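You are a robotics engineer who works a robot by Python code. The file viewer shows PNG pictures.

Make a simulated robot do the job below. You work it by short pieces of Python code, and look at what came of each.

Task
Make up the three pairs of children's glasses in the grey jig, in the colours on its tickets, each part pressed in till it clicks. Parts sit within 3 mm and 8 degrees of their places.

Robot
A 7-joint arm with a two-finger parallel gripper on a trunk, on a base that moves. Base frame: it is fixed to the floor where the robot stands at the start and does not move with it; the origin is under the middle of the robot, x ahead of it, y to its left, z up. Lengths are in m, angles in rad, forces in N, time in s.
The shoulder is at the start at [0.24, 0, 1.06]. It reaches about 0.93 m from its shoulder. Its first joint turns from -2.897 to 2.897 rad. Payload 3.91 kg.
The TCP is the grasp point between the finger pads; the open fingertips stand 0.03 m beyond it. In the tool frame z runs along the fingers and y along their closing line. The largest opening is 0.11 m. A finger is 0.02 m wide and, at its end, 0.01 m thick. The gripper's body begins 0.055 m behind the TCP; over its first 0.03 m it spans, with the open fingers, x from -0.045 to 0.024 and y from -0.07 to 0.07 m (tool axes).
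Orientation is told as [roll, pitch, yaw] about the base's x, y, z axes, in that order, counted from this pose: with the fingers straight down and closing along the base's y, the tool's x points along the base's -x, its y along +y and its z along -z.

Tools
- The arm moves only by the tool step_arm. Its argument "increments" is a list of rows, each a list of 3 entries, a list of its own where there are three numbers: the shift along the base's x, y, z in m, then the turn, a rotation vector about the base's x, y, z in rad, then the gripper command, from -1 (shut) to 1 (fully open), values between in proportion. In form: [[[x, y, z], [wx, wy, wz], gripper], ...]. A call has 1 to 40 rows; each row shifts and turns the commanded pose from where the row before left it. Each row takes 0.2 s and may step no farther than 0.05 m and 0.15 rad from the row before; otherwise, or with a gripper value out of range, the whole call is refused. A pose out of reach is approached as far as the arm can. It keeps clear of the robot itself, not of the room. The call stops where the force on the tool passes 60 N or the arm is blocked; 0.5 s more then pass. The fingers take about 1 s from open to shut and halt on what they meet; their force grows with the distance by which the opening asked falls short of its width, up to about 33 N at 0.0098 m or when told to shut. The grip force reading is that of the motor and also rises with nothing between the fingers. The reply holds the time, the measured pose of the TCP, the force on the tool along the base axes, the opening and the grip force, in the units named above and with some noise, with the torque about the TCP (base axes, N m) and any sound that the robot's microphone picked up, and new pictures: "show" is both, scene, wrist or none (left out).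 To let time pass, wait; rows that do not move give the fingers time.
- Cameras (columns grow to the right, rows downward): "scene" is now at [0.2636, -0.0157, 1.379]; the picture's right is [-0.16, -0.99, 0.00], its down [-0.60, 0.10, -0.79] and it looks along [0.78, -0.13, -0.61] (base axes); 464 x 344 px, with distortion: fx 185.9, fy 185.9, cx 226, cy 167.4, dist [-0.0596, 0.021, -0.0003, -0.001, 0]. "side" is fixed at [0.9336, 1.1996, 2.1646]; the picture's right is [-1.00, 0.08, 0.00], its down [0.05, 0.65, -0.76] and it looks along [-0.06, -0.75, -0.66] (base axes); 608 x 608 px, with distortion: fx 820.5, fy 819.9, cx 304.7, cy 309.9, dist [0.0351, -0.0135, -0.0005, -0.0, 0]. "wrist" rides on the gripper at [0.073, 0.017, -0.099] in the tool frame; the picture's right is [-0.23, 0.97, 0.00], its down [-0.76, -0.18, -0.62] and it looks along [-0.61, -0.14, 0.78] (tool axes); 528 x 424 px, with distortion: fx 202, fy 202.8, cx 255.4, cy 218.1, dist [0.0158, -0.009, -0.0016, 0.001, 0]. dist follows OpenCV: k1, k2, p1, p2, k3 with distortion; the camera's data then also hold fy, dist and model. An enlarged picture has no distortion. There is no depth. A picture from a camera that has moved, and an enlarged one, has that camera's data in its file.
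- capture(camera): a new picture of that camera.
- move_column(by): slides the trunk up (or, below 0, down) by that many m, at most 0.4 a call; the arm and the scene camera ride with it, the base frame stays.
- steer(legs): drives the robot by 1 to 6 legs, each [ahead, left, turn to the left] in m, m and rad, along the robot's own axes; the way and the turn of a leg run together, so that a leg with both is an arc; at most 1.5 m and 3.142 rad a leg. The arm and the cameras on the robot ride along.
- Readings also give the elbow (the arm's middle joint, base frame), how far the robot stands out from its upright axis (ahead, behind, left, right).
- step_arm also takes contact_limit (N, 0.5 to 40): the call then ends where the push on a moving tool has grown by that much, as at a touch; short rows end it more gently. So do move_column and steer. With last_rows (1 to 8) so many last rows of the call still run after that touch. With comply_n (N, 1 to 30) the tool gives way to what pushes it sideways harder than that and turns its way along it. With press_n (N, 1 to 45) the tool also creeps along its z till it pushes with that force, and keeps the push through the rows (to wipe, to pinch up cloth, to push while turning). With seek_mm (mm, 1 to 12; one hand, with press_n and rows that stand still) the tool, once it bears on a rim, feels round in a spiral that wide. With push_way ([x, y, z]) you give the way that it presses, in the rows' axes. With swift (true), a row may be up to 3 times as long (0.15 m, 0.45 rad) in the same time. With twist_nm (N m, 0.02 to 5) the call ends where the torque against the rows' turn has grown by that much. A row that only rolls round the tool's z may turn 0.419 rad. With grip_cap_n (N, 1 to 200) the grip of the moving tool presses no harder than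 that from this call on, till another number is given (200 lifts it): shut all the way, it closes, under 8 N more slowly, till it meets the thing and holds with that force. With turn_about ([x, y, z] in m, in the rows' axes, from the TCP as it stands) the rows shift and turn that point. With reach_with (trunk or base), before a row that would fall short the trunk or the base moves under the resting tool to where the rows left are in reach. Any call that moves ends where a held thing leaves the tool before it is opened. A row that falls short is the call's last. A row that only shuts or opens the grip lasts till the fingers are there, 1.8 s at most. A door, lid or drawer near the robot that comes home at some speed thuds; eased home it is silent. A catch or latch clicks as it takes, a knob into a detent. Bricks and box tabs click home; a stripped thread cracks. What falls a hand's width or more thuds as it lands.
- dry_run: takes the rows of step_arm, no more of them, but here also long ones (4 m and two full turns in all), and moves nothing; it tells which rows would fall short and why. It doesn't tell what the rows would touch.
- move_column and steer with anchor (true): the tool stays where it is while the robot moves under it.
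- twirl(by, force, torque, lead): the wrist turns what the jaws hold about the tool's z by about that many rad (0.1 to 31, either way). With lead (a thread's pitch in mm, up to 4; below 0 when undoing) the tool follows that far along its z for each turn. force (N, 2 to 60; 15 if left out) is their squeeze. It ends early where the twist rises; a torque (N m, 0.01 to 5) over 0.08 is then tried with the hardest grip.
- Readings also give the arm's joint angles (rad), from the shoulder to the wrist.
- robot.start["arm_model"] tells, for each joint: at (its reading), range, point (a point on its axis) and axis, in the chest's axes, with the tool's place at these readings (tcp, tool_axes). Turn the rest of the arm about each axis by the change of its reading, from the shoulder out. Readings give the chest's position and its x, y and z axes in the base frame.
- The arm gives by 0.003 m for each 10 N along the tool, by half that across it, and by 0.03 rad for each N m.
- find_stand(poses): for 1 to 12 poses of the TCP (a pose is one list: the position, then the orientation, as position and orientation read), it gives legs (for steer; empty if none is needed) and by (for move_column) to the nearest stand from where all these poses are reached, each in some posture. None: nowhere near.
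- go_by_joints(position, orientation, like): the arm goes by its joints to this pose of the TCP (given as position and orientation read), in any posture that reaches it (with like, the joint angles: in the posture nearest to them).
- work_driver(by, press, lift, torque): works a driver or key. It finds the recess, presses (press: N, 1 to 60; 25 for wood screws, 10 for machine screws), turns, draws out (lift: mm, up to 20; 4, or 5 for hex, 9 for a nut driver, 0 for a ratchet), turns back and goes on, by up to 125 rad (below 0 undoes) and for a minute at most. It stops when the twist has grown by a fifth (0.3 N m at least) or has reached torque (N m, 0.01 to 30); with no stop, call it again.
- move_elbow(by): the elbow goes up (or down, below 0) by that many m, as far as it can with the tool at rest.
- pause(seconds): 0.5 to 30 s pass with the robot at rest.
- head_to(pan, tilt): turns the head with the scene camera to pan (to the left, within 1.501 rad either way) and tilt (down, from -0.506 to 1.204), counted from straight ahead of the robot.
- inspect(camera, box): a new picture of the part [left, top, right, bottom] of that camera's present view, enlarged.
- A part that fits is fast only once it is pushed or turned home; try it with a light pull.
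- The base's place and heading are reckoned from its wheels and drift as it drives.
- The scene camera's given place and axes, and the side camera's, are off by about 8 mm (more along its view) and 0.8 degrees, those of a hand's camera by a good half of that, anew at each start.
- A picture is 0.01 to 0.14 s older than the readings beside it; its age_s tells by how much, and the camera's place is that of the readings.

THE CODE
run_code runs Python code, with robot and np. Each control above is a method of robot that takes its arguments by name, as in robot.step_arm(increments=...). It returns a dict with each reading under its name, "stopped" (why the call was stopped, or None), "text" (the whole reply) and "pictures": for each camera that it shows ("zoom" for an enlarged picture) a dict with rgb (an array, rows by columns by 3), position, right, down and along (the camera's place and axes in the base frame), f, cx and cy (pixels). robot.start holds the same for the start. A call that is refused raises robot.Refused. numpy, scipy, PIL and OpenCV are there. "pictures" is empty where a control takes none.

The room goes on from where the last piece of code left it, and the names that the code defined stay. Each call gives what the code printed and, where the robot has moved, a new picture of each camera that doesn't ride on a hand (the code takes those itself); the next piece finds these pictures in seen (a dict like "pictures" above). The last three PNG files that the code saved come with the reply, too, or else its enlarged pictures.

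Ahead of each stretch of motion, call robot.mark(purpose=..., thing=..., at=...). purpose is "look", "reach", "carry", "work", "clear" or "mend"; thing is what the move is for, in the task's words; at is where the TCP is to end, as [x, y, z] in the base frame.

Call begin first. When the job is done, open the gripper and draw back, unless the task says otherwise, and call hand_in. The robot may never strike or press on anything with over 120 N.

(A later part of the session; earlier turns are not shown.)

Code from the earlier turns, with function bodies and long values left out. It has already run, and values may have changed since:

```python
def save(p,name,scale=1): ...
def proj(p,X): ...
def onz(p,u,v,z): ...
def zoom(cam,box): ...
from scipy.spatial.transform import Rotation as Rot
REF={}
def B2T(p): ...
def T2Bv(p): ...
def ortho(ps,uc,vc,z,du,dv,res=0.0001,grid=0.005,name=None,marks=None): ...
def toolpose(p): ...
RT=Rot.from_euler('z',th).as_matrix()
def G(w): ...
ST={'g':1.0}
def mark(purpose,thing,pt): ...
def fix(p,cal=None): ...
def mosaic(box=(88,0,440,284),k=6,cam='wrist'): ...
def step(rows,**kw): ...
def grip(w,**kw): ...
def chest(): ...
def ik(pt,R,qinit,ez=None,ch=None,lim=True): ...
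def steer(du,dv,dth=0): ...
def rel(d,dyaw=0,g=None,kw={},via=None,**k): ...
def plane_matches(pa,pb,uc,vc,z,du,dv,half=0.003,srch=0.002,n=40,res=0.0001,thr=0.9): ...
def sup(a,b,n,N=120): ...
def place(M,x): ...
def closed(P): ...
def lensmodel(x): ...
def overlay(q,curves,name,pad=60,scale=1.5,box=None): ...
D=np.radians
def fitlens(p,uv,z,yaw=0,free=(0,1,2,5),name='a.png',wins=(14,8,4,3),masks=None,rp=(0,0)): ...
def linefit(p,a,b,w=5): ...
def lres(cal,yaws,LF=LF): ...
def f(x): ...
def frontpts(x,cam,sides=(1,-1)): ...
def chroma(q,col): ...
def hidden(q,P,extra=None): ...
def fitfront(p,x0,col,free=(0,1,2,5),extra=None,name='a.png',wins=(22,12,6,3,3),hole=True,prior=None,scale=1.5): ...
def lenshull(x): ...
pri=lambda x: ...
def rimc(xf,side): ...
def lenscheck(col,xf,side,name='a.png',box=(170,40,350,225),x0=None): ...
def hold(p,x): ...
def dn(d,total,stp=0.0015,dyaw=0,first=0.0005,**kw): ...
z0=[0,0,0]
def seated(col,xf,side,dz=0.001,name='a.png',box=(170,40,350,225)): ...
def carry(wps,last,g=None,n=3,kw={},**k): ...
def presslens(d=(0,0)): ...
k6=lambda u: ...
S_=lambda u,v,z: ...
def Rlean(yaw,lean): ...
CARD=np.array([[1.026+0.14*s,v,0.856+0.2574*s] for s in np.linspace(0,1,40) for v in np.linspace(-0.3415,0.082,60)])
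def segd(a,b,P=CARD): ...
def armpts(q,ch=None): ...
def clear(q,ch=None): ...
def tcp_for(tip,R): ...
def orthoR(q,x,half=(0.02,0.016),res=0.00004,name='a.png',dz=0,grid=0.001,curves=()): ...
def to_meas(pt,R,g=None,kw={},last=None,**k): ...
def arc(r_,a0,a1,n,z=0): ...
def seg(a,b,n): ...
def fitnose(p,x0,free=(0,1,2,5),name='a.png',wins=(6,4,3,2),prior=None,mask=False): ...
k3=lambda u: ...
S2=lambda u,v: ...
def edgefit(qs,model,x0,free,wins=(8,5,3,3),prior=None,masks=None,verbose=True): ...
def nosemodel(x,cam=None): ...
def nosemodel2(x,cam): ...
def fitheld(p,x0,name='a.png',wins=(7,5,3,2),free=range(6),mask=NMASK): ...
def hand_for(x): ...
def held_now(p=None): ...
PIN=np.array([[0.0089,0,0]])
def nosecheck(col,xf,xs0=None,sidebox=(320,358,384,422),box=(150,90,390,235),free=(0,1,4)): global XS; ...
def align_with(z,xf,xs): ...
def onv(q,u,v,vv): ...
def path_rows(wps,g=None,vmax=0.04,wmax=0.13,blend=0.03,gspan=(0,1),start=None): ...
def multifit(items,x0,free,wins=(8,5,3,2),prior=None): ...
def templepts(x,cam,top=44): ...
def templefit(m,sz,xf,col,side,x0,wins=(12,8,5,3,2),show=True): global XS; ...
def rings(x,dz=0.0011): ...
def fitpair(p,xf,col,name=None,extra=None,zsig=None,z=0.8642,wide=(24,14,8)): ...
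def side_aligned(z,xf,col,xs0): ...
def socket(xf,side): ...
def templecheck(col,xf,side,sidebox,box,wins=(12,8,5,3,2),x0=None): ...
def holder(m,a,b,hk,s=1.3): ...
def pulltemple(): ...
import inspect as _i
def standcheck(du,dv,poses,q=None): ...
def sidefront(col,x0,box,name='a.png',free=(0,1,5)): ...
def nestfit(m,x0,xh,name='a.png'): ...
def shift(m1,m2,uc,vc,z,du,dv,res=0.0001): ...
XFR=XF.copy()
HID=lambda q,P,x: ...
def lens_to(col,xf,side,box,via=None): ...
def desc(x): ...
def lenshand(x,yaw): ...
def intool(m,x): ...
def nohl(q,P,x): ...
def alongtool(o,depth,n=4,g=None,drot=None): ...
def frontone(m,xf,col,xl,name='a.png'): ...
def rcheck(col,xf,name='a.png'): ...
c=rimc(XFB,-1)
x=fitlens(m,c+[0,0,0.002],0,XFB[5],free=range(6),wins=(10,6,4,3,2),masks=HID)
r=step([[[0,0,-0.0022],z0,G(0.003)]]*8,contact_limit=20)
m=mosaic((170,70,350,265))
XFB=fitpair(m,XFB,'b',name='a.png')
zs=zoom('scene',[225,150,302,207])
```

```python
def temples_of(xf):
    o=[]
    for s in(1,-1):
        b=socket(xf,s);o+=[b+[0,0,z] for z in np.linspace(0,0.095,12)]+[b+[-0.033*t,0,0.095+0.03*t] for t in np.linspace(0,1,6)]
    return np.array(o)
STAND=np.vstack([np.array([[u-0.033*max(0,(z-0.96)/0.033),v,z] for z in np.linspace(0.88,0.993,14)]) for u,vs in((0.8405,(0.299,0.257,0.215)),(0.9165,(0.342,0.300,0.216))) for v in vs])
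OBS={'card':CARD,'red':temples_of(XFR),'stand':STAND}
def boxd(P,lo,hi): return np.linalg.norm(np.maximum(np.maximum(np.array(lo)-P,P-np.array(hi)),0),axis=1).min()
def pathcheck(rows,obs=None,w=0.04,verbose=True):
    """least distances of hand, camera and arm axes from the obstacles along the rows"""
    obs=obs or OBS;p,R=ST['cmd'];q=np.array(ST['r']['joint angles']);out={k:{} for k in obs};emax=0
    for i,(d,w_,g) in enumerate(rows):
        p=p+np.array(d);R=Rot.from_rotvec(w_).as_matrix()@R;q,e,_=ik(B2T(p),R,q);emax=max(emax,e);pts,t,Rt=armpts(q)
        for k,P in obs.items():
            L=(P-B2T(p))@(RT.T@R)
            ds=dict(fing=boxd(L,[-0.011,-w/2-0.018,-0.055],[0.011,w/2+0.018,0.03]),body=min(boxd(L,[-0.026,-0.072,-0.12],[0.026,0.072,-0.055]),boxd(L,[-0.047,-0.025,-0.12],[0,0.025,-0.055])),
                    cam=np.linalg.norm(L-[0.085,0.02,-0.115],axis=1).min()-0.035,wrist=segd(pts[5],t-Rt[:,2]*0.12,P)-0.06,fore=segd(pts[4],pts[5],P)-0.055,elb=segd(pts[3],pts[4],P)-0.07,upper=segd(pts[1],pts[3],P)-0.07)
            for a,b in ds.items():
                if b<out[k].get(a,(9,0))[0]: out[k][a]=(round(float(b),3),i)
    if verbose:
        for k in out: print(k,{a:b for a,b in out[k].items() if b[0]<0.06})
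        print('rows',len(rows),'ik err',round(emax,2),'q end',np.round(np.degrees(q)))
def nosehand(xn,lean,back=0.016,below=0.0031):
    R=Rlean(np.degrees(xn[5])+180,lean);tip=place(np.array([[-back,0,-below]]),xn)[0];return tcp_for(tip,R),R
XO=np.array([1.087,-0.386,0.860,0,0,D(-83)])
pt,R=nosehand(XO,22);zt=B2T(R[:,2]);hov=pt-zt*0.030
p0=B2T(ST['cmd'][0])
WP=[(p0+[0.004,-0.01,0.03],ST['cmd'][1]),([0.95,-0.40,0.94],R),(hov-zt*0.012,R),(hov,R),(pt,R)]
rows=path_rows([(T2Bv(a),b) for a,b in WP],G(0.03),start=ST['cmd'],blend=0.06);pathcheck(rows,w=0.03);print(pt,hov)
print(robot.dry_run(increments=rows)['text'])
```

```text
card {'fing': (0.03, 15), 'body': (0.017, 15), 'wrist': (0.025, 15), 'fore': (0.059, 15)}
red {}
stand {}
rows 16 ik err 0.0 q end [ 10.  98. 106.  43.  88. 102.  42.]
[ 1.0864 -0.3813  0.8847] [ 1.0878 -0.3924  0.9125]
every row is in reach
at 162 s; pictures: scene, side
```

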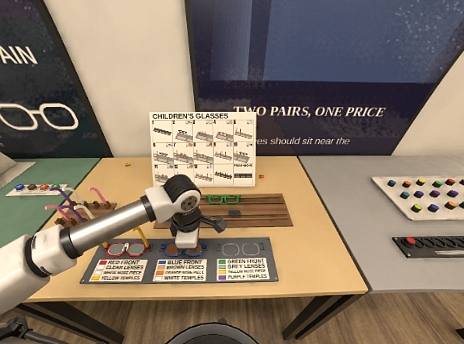

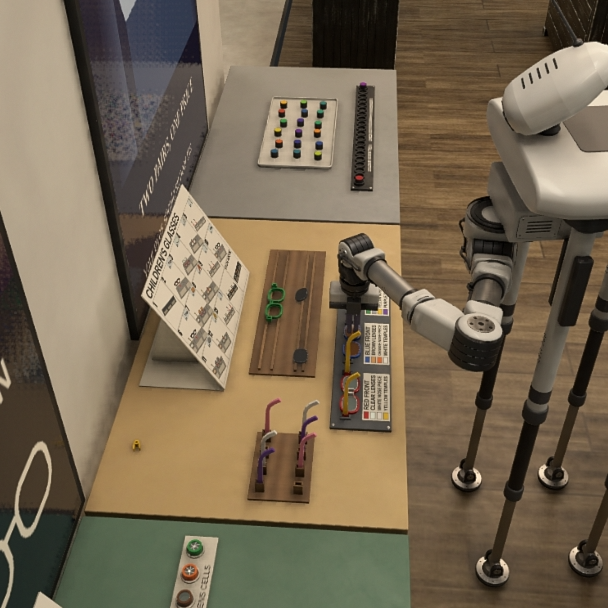

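```python
mark('reach','orange nose piece',pt)
hov=pt-zt*0.025
r=carry([(p0+[0.004,-0.01,0.03],ST['cmd'][1]),([0.95,-0.40,0.94],R),(hov-zt*0.018,R)],zt*0.018,G(0.03),n=3,blend=0.06,gspan=(0.15,1))
m=mosaic((170,30,350,230));m['w']=r['grip_width'];MO=m
q=fix(m);overlay(q,[nosemodel(XO,B2T(q['position']))[0]],'a.png',scale=2,pad=200)
save(zoom('scene',[225,130,312,200]),'b.png',2)
```

```text
TCP(tab) [1087.2089 -390.3709  907.9897] rpy [ -0.2204 -21.8757  97.2642] F [-0.1, -0.3, 0.2] M [-0.02, 0.0, 0.03] w 0.0296 ff 0.1 t 165.5 STOP: None
  >> joints allow a turn about the tool's z of: [2.094, -3.665]
   meas-cmd [-0.3521  0.1981  0.0946] [-0.0979 -0.2183  0.1819]
at 165 s; pictures: scene, side, a.png, b.png
```

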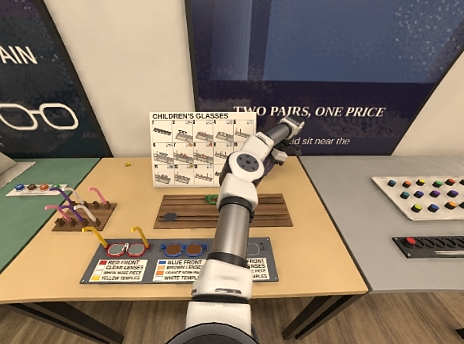

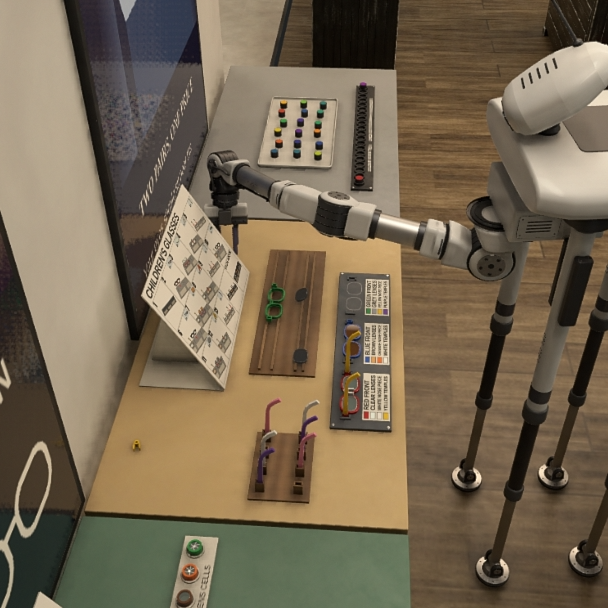

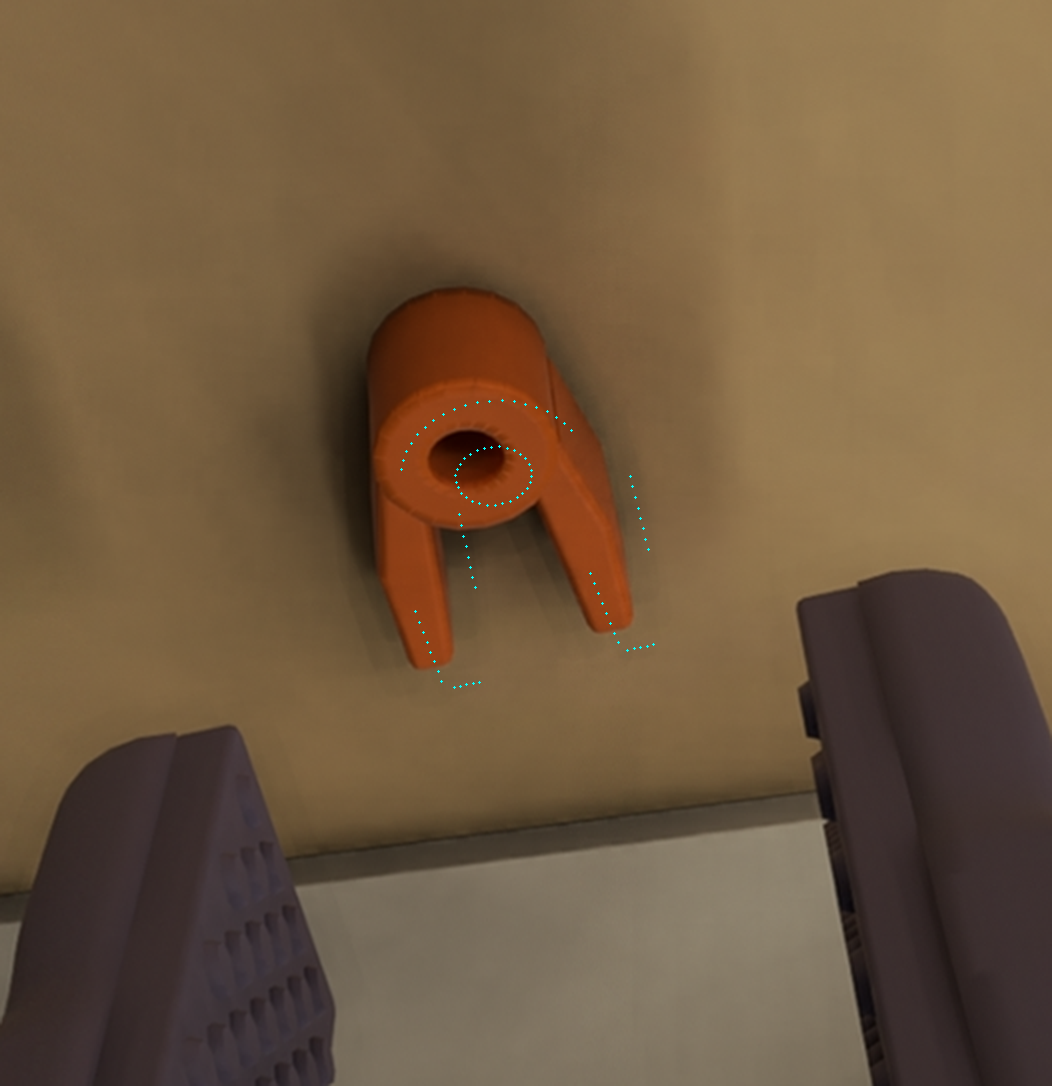

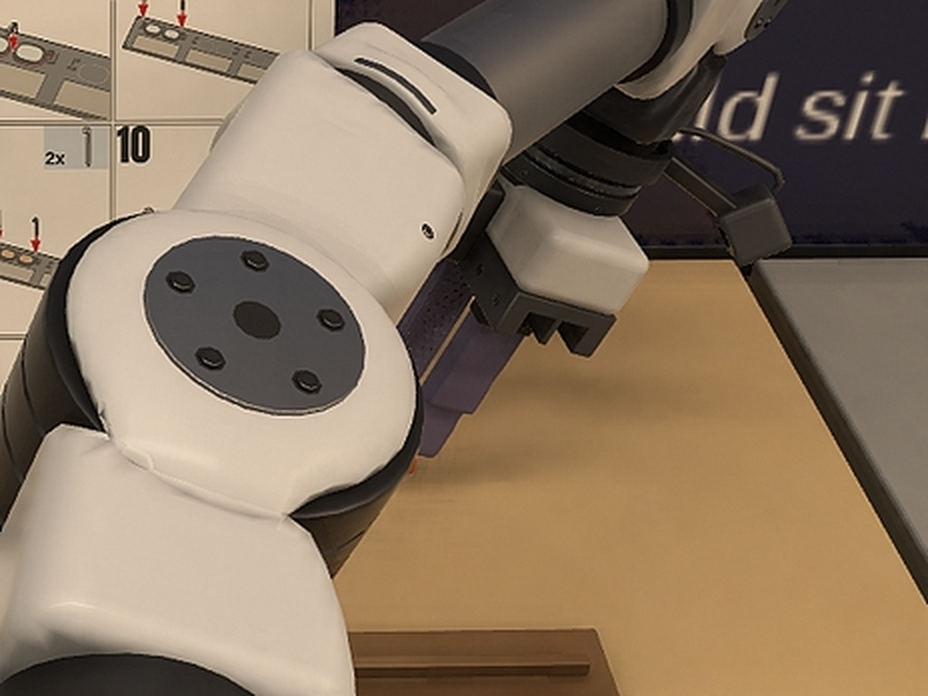

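```python
def nosemodel3(x,cam):
    P,T=nosemodel(x,cam);R=Rot.from_euler('xyz',x[3:6]).as_matrix();a,b=arc(0.00538,-55,65,16,-0.0078)
    return np.vstack([P,a@R.T+x[:3]]),np.vstack([T,b@R.T])
def fitnose3(m,x0,free=(0,1,2,5),wins=(6,4,3,2),name='a.png',prior=None,mask=None):
    q=fix(m);cam=B2T(q['position'])
    x=edgefit([q],lambda x:nosemodel3(x,cam),x0,list(free),wins=wins,prior=prior,masks=mask)
    if name: overlay(q,[nosemodel3(x,cam)[0]],name,scale=3.5,pad=70)
    t,R=q['tool'];print('hole in tool',R.T@(T2Bv(x[:3])-t)*1000,'tip z',(t+R[:,2]*0.03)[2]*1000);return x
q=fix(MO);h0=proj(q,T2Bv(XO[:3]))[0];x0=XO.copy();x0[:3]=B2T(onz(q,h0[0]-13.5,h0[1]-9,0.860))
XO1=fitnose3(MO,x0,free=(0,1,5),name=None);XO2=fitnose3(MO,XO1,free=(0,1,2,5),wins=(3,2,2))
ortho(q,1.087,-0.37,0.852,0.09,0.09,0.0001,name='b.png')
```

```text
edges [100] med 0.62 x [1088.4215 -387.8263  860.    ] [  0.       0.     -83.9855] []
hole in tool [15.6806 -1.3499 45.423 ] tip z 880.1500534117025
edges [105] med 0.53 x [1088.4409 -386.8042  858.8691] [  0.       0.     -83.7634] []
hole in tool [15.1633 -1.4929 46.85  ] tip z 880.1500534117025
at 165 s; pictures: a.png, b.png
```

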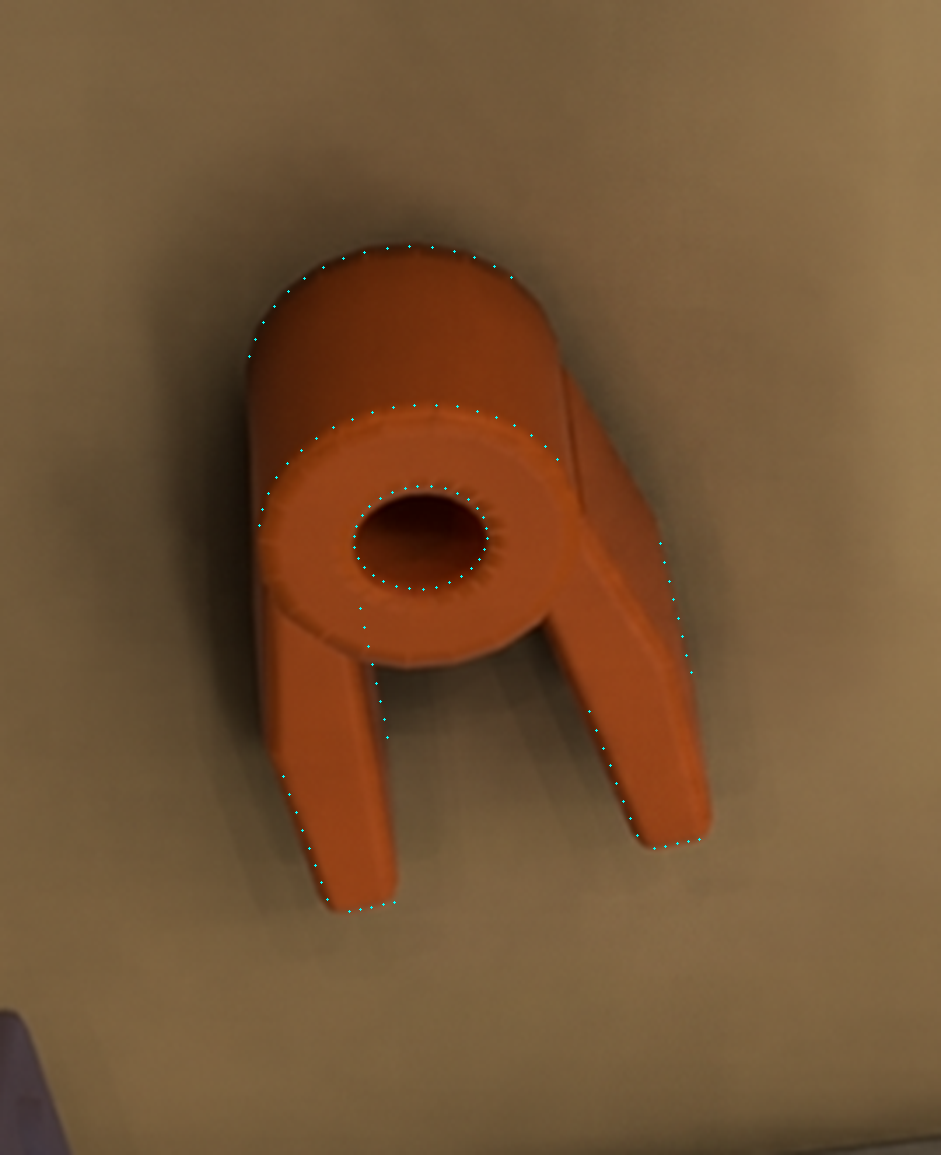

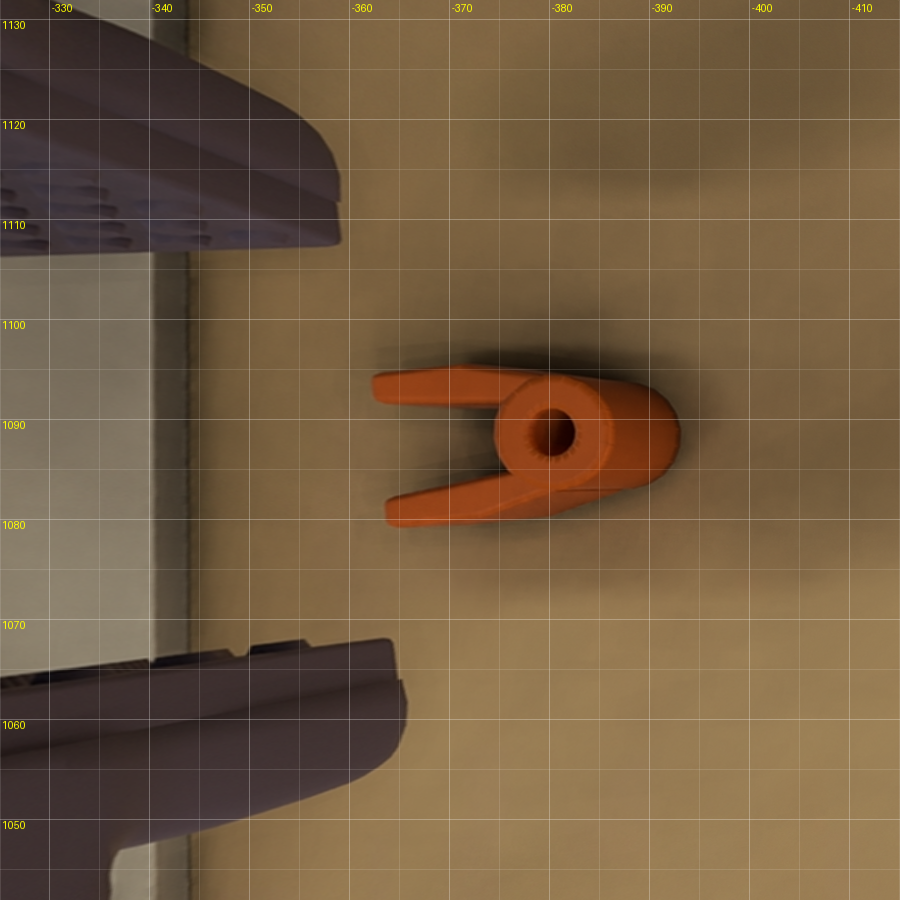

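```python
XO=XO2.copy();pt,R=nosehand(XO,22);zt=B2T(R[:,2])
r=to_meas(pt-zt*0.007,R,last=zt*0.008)
m=mosaic((170,50,350,230));m['w']=r['grip_width'];MO2=m
x=fitnose3(m,XO,free=(0,1),wins=(14,8,4),name=None);XO=fitnose3(m,x,free=(0,1,2,5),wins=(3,2,2))
pt,R=nosehand(XO,22);print('to go',(pt-B2T(toolpose(m)[0]))*1000)
```

```text
TCP(tab) [1089.1772 -384.2967  889.3709] rpy [  0.2758 -22.3771  96.0764] F [1.0, -0.4, 0.4] M [0.02, 0.03, 0.01] w 0.0296 ff 0.0 t 166.7 STOP: None
  >> joints allow a turn about the tool's z of: [2.094, -3.665]
   meas-cmd [ 0.6166  0.5787 -0.6094] [0.247  0.0769 0.1254]
edges [113] med 0.69 x [1088.8284 -387.2528  858.8691] [  0.       0.     -83.7634] []
hole in tool [14.296   0.5293 27.1029] tip z 861.6302556507491
edges [101] med 0.71 x [1088.8002 -386.9466  858.5704] [  0.       0.     -84.0027] []
hole in tool [14.1254  0.523  27.496 ] tip z 861.6302556507491
to go [-0.8745  2.0858 -6.0849]
at 167 s; pictures: scene, side, a.png
```

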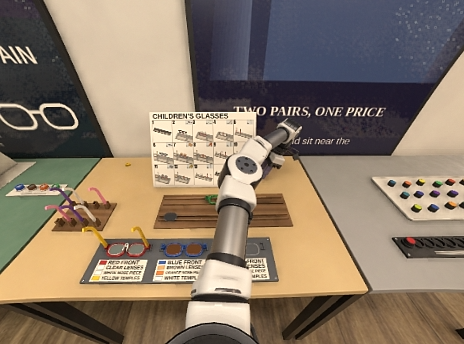

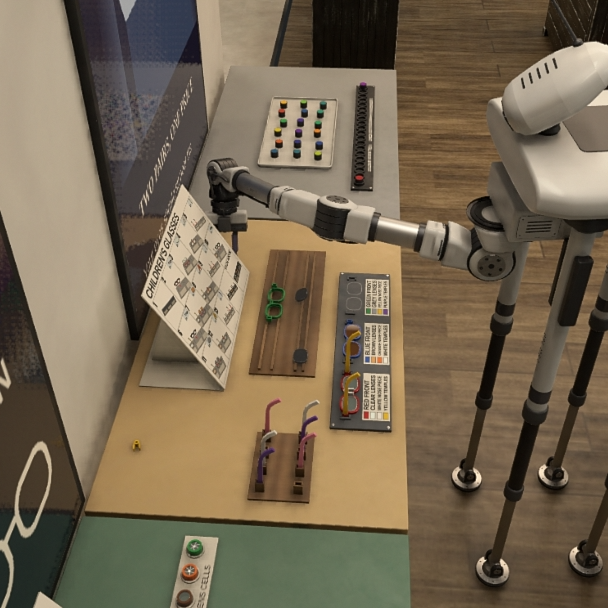

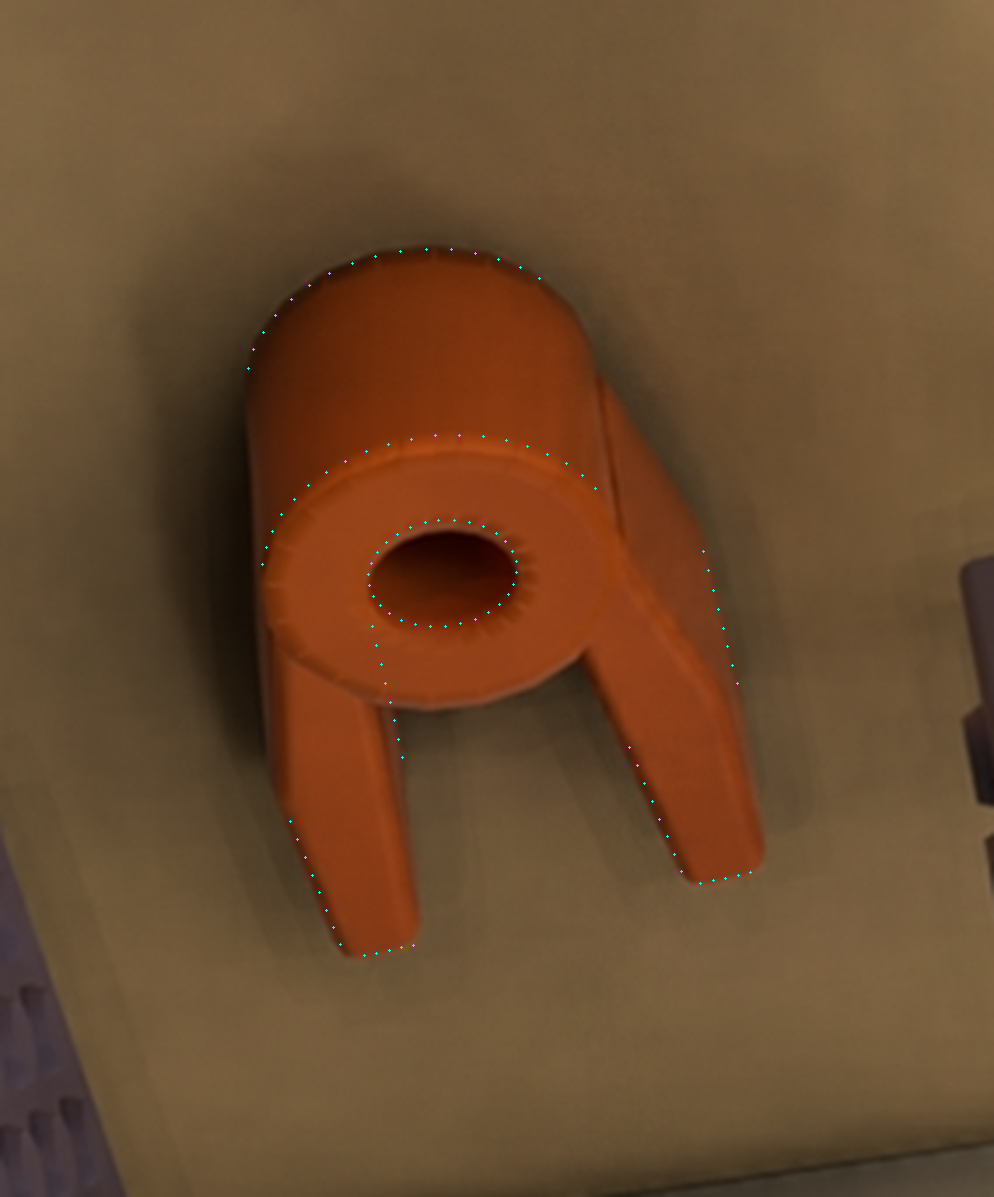

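```python
r=step([[T2Bv([-0.00028,0.0005,-0.00183]).tolist(),z0,ST['g']]]*3,contact_limit=3)
m=mosaic((170,50,350,230));m['w']=r['grip_width'];MO3=m
x=fitnose3(m,XO,free=(0,1),wins=(14,8,4),name=None);XO=fitnose3(m,x,free=(0,1,2,5),wins=(3,2,2),name=None)
pt,R=nosehand(XO,22);print('to go',(pt-B2T(toolpose(m)[0]))*1000);save(m,'a.png')
```

```text
TCP(tab) [1088.9718 -384.508   883.4937] rpy [  0.3471 -22.3998  96.0281] F [0.4, -0.2, 0.9] M [-0.02, 0.03, 0.02] w 0.0296 ff 0.1 t 167.6 STOP: None
  >> joints allow a turn about the tool's z of: [2.094, -3.665]
   meas-cmd [ 1.2512 -1.1326 -0.9966] [0.2628 0.1448 0.1041]
edges [114] med 0.8 x [1089.2985 -389.1854  858.5704] [  0.       0.     -84.0027] []
hole in tool [13.8297  0.0376 21.2577] tip z 855.7577458790166
edges [97] med 0.65 x [1089.2724 -388.6462  858.0409] [  0.       0.     -84.2135] []
hole in tool [13.5332  0.0027 21.9524] tip z 855.7577458790166
to go [-0.1795  0.5993 -0.7372]
at 168 s; pictures: scene, side, a.png
```

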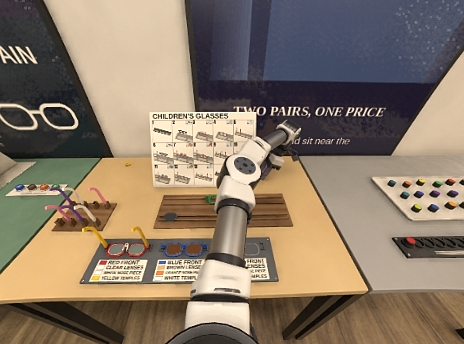

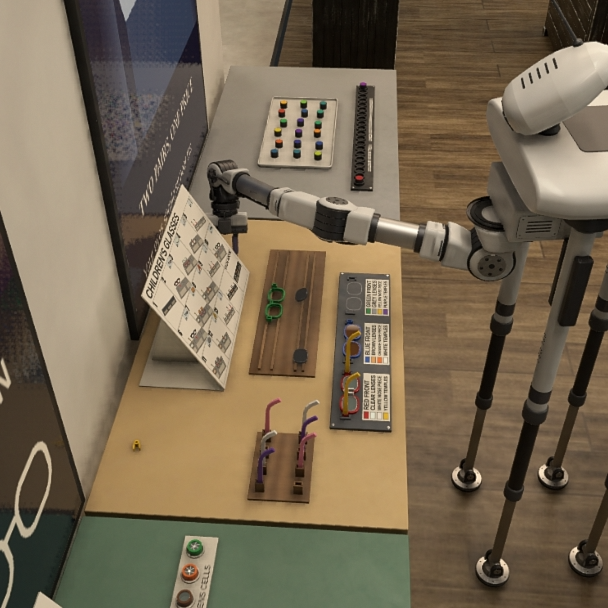

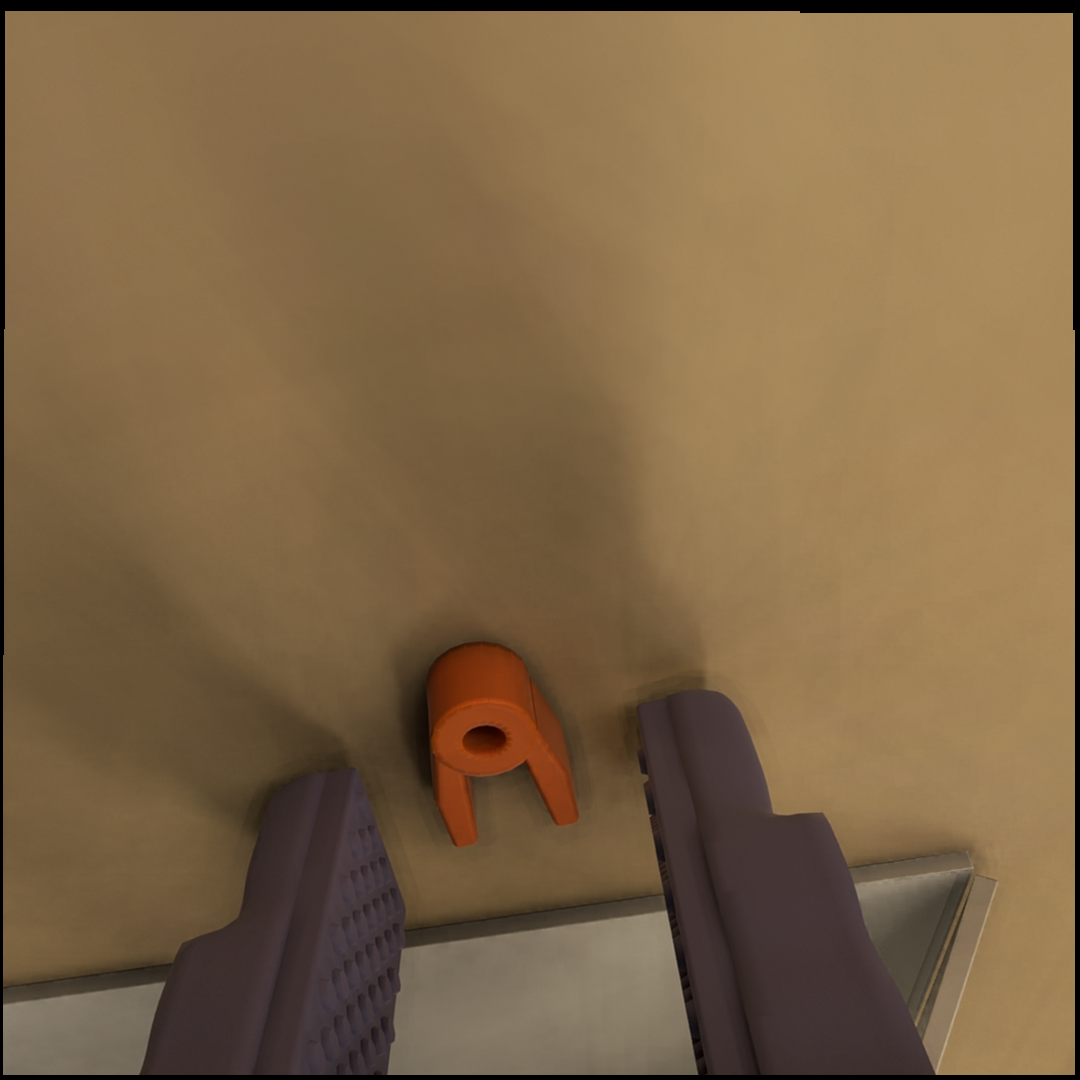

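```python
r=grip(0,grip_cap_n=33)
m=mosaic((170,50,350,230));m['w']=r['grip_width'];MO4=m
MK3=np.r_[np.ones(50,bool),np.zeros(5,bool),np.ones(5,bool),np.zeros(8,bool),np.ones(8,bool),np.zeros(5,bool),np.ones(5,bool),np.zeros(8,bool),np.ones(8,bool),np.ones(16,bool)]
x=fitnose3(m,XO,free=(0,1),wins=(10,6,4),name=None);XO=fitnose3(m,x,free=(0,1,2,5),wins=(3,2,2));x6=fitnose3(m,XO,free=range(6),wins=(3,2,2),name=None);hold(m,XO)
```

```text
TCP(tab) [1088.985  -384.4989  883.41  ] rpy [  0.3448 -22.4084  96.0226] F [0.3, 0.2, -0.1] M [0.01, -0.02, -0.02] w 0.0138 ff 32.9 t 168.4 STOP: None
  >> mean force: [-0.22, 0.09, 0.05]
  >> joints allow a turn about the tool's z of: [2.094, -3.665]
   meas-cmd [ 1.2644 -1.1235 -1.0803] [0.2715 0.1435 0.0977]
edges [110] med 1.18 x [1089.0328 -387.954   858.0409] [  0.       0.     -84.2135] []
hole in tool [12.8521  0.1817 22.1431] tip z 855.6757573387268
edges [88] med 0.51 x [1088.941  -388.077   858.0611] [  0.      0.    -84.495] []
hole in tool [12.9485  0.2863 22.0822] tip z 855.6757573387268
edges [87] med 0.49 x [1088.9269 -388.2328  858.2062] [  0.5424  -0.1805 -84.6933] []
hole in tool [13.0351  0.3178 21.8897] tip z 855.6757573387268
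at 168 s; pictures: scene, side, a.png
```

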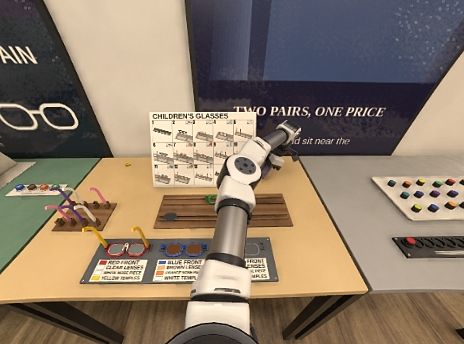

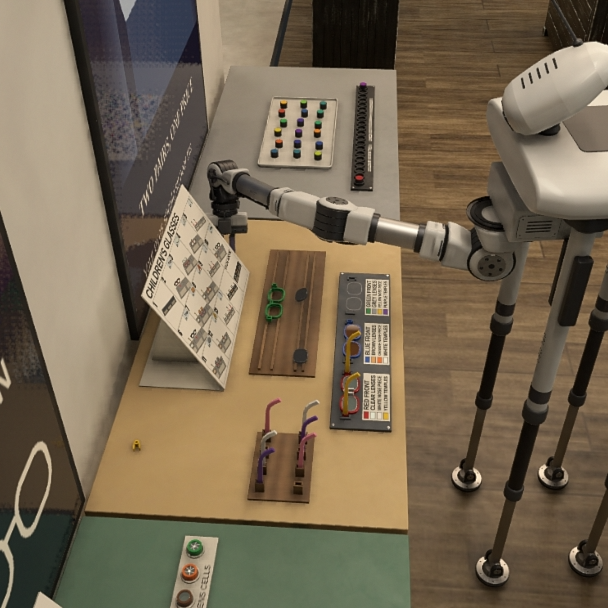

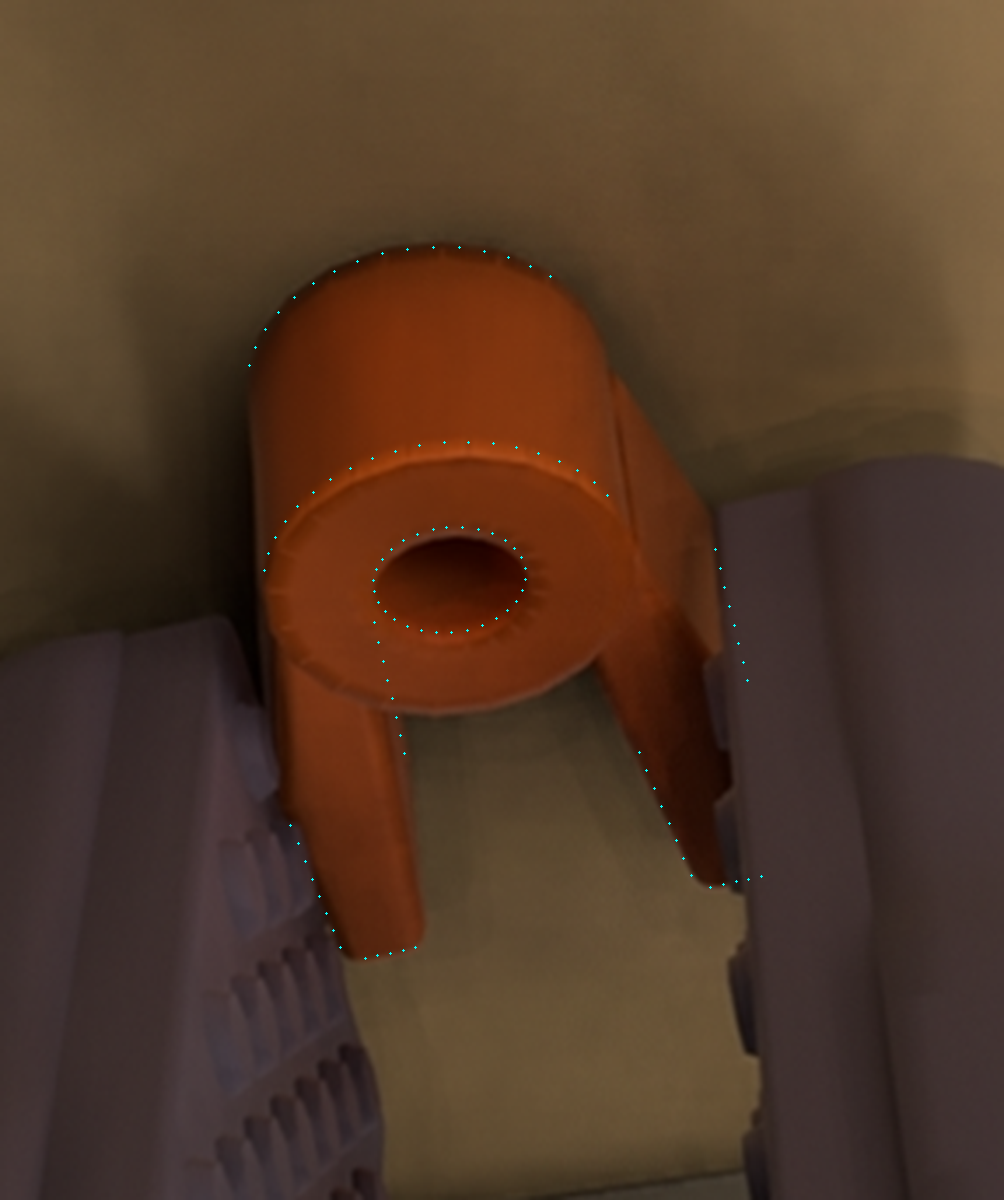

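```python
XFB[5]=D(0.6);XFB[:2]=[0.7502,-0.0938]
pin=place(PIN,XFB)[0];pt,Rn=hand_for(np.r_[pin[:2],0.8642+0.0175,0,0,XFB[5]])
p0=B2T(ST['cmd'][0]);R=ST['cmd'][1];zt=B2T(R[:,2])
WP=[(p0-zt*0.035,R),([0.96,-0.385,0.935],R),(pt+[0.01,-0.015,0.02],Rn),(pt+[0,0,0.008],Rn)]
rows=path_rows([(T2Bv(a),b) for a,b in WP],None,start=ST['cmd'],blend=0.04);pathcheck(rows,w=0.015);print(pt)
print(robot.dry_run(increments=rows)['text'])
```

```text
card {'fing': (0.026, 2), 'body': (0.025, 0), 'wrist': (0.034, 0)}
red {'body': (0.037, 17)}
stand {}
rows 18 ik err 0.0 q end [-69. 114.  95. 123.  57.  89. -40.]
[ 0.7555 -0.0934  0.907 ]
every row is in reach
at 168 s; pictures: scene, side
```

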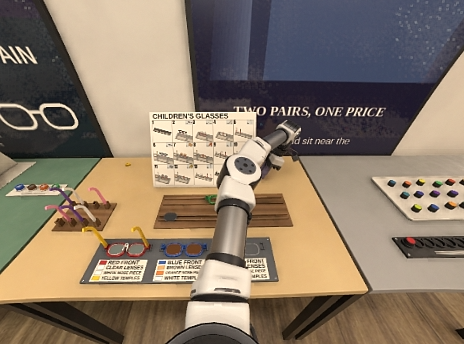

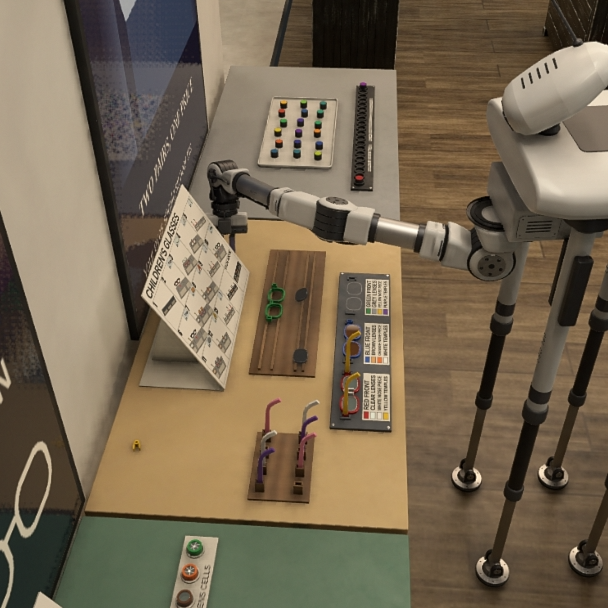

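```python
mark('carry','orange nose piece',pt-[0,0,0.0095])
r=carry(WP,[0,0,-0.008],blend=0.04)
m=mosaic((120,70,400,235));m['w']=r['grip_width'];NB1=m
XFB=fitpair(m,XFB,'b',name='b.png')
x=fitnose3(m,held_now(m),free=(0,1),wins=(8,5,3),name=None);xh=fitnose3(m,x,free=(0,1,2,5),wins=(3,2,2));x6=fitnose3(m,xh,free=range(6),wins=(3,2,2),name=None)
print('pin-hole bottom',(place(PIN,XFB)[0]-place(np.array([[0,0,-0.008]]),xh)[0])*1000,np.degrees(xh[3:6]))
NS1=zoom('side',[322,305,386,369]);save(NS1,'c.png',2)
```

```text
TCP(tab) [756.011  -93.8323 906.9626] rpy [   0.5083  -22.732  -178.9457] F [-0.3, 0.0, 0.0] M [0.01, -0.01, -0.01] w 0.0138 ff 33.5 t 172.9 STOP: None
  >> joints allow a turn about the tool's z of: [3.84, -2.269]
   meas-cmd [ 0.4727 -0.4753 -0.0863] [-0.157   0.3207 -0.0005]
edges [115] med 1.67 x [749.7845 -94.479  864.2   ] [0.  0.  0.6] []
edges [115] med 0.75 x [749.8519 -94.4706 864.2   ] [0.     0.     0.4016] []
edges [104, 69] med 0.6 x [750.2147 -94.5459 864.636 ] [0.     0.     0.3972] []
edges [82] med 0.7 x [759.0125 -94.1828 881.5952] [-0.1537  0.3224  0.5991] []
hole in tool [12.5644  0.2084 22.2425] tip z 879.2939900462906
edges [84] med 0.5 x [756.89   -93.8842 879.6075] [-0.1537  0.3224  1.3535] []
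hole in tool [11.3803 -0.1528 24.8906] tip z 879.2939900462906
edges [82] med 0.4 x [756.5033 -93.8325 879.2553] [0.0787 0.5005 1.4082] []
hole in tool [11.1607 -0.2157 25.3639] tip z 879.2939900462906
pin-hole bottom [ 2.269  -0.5775 -6.9717] [-0.1537  0.3224  1.3535]
at 173 s; pictures: scene, side, b.png, a.png, c.png
```

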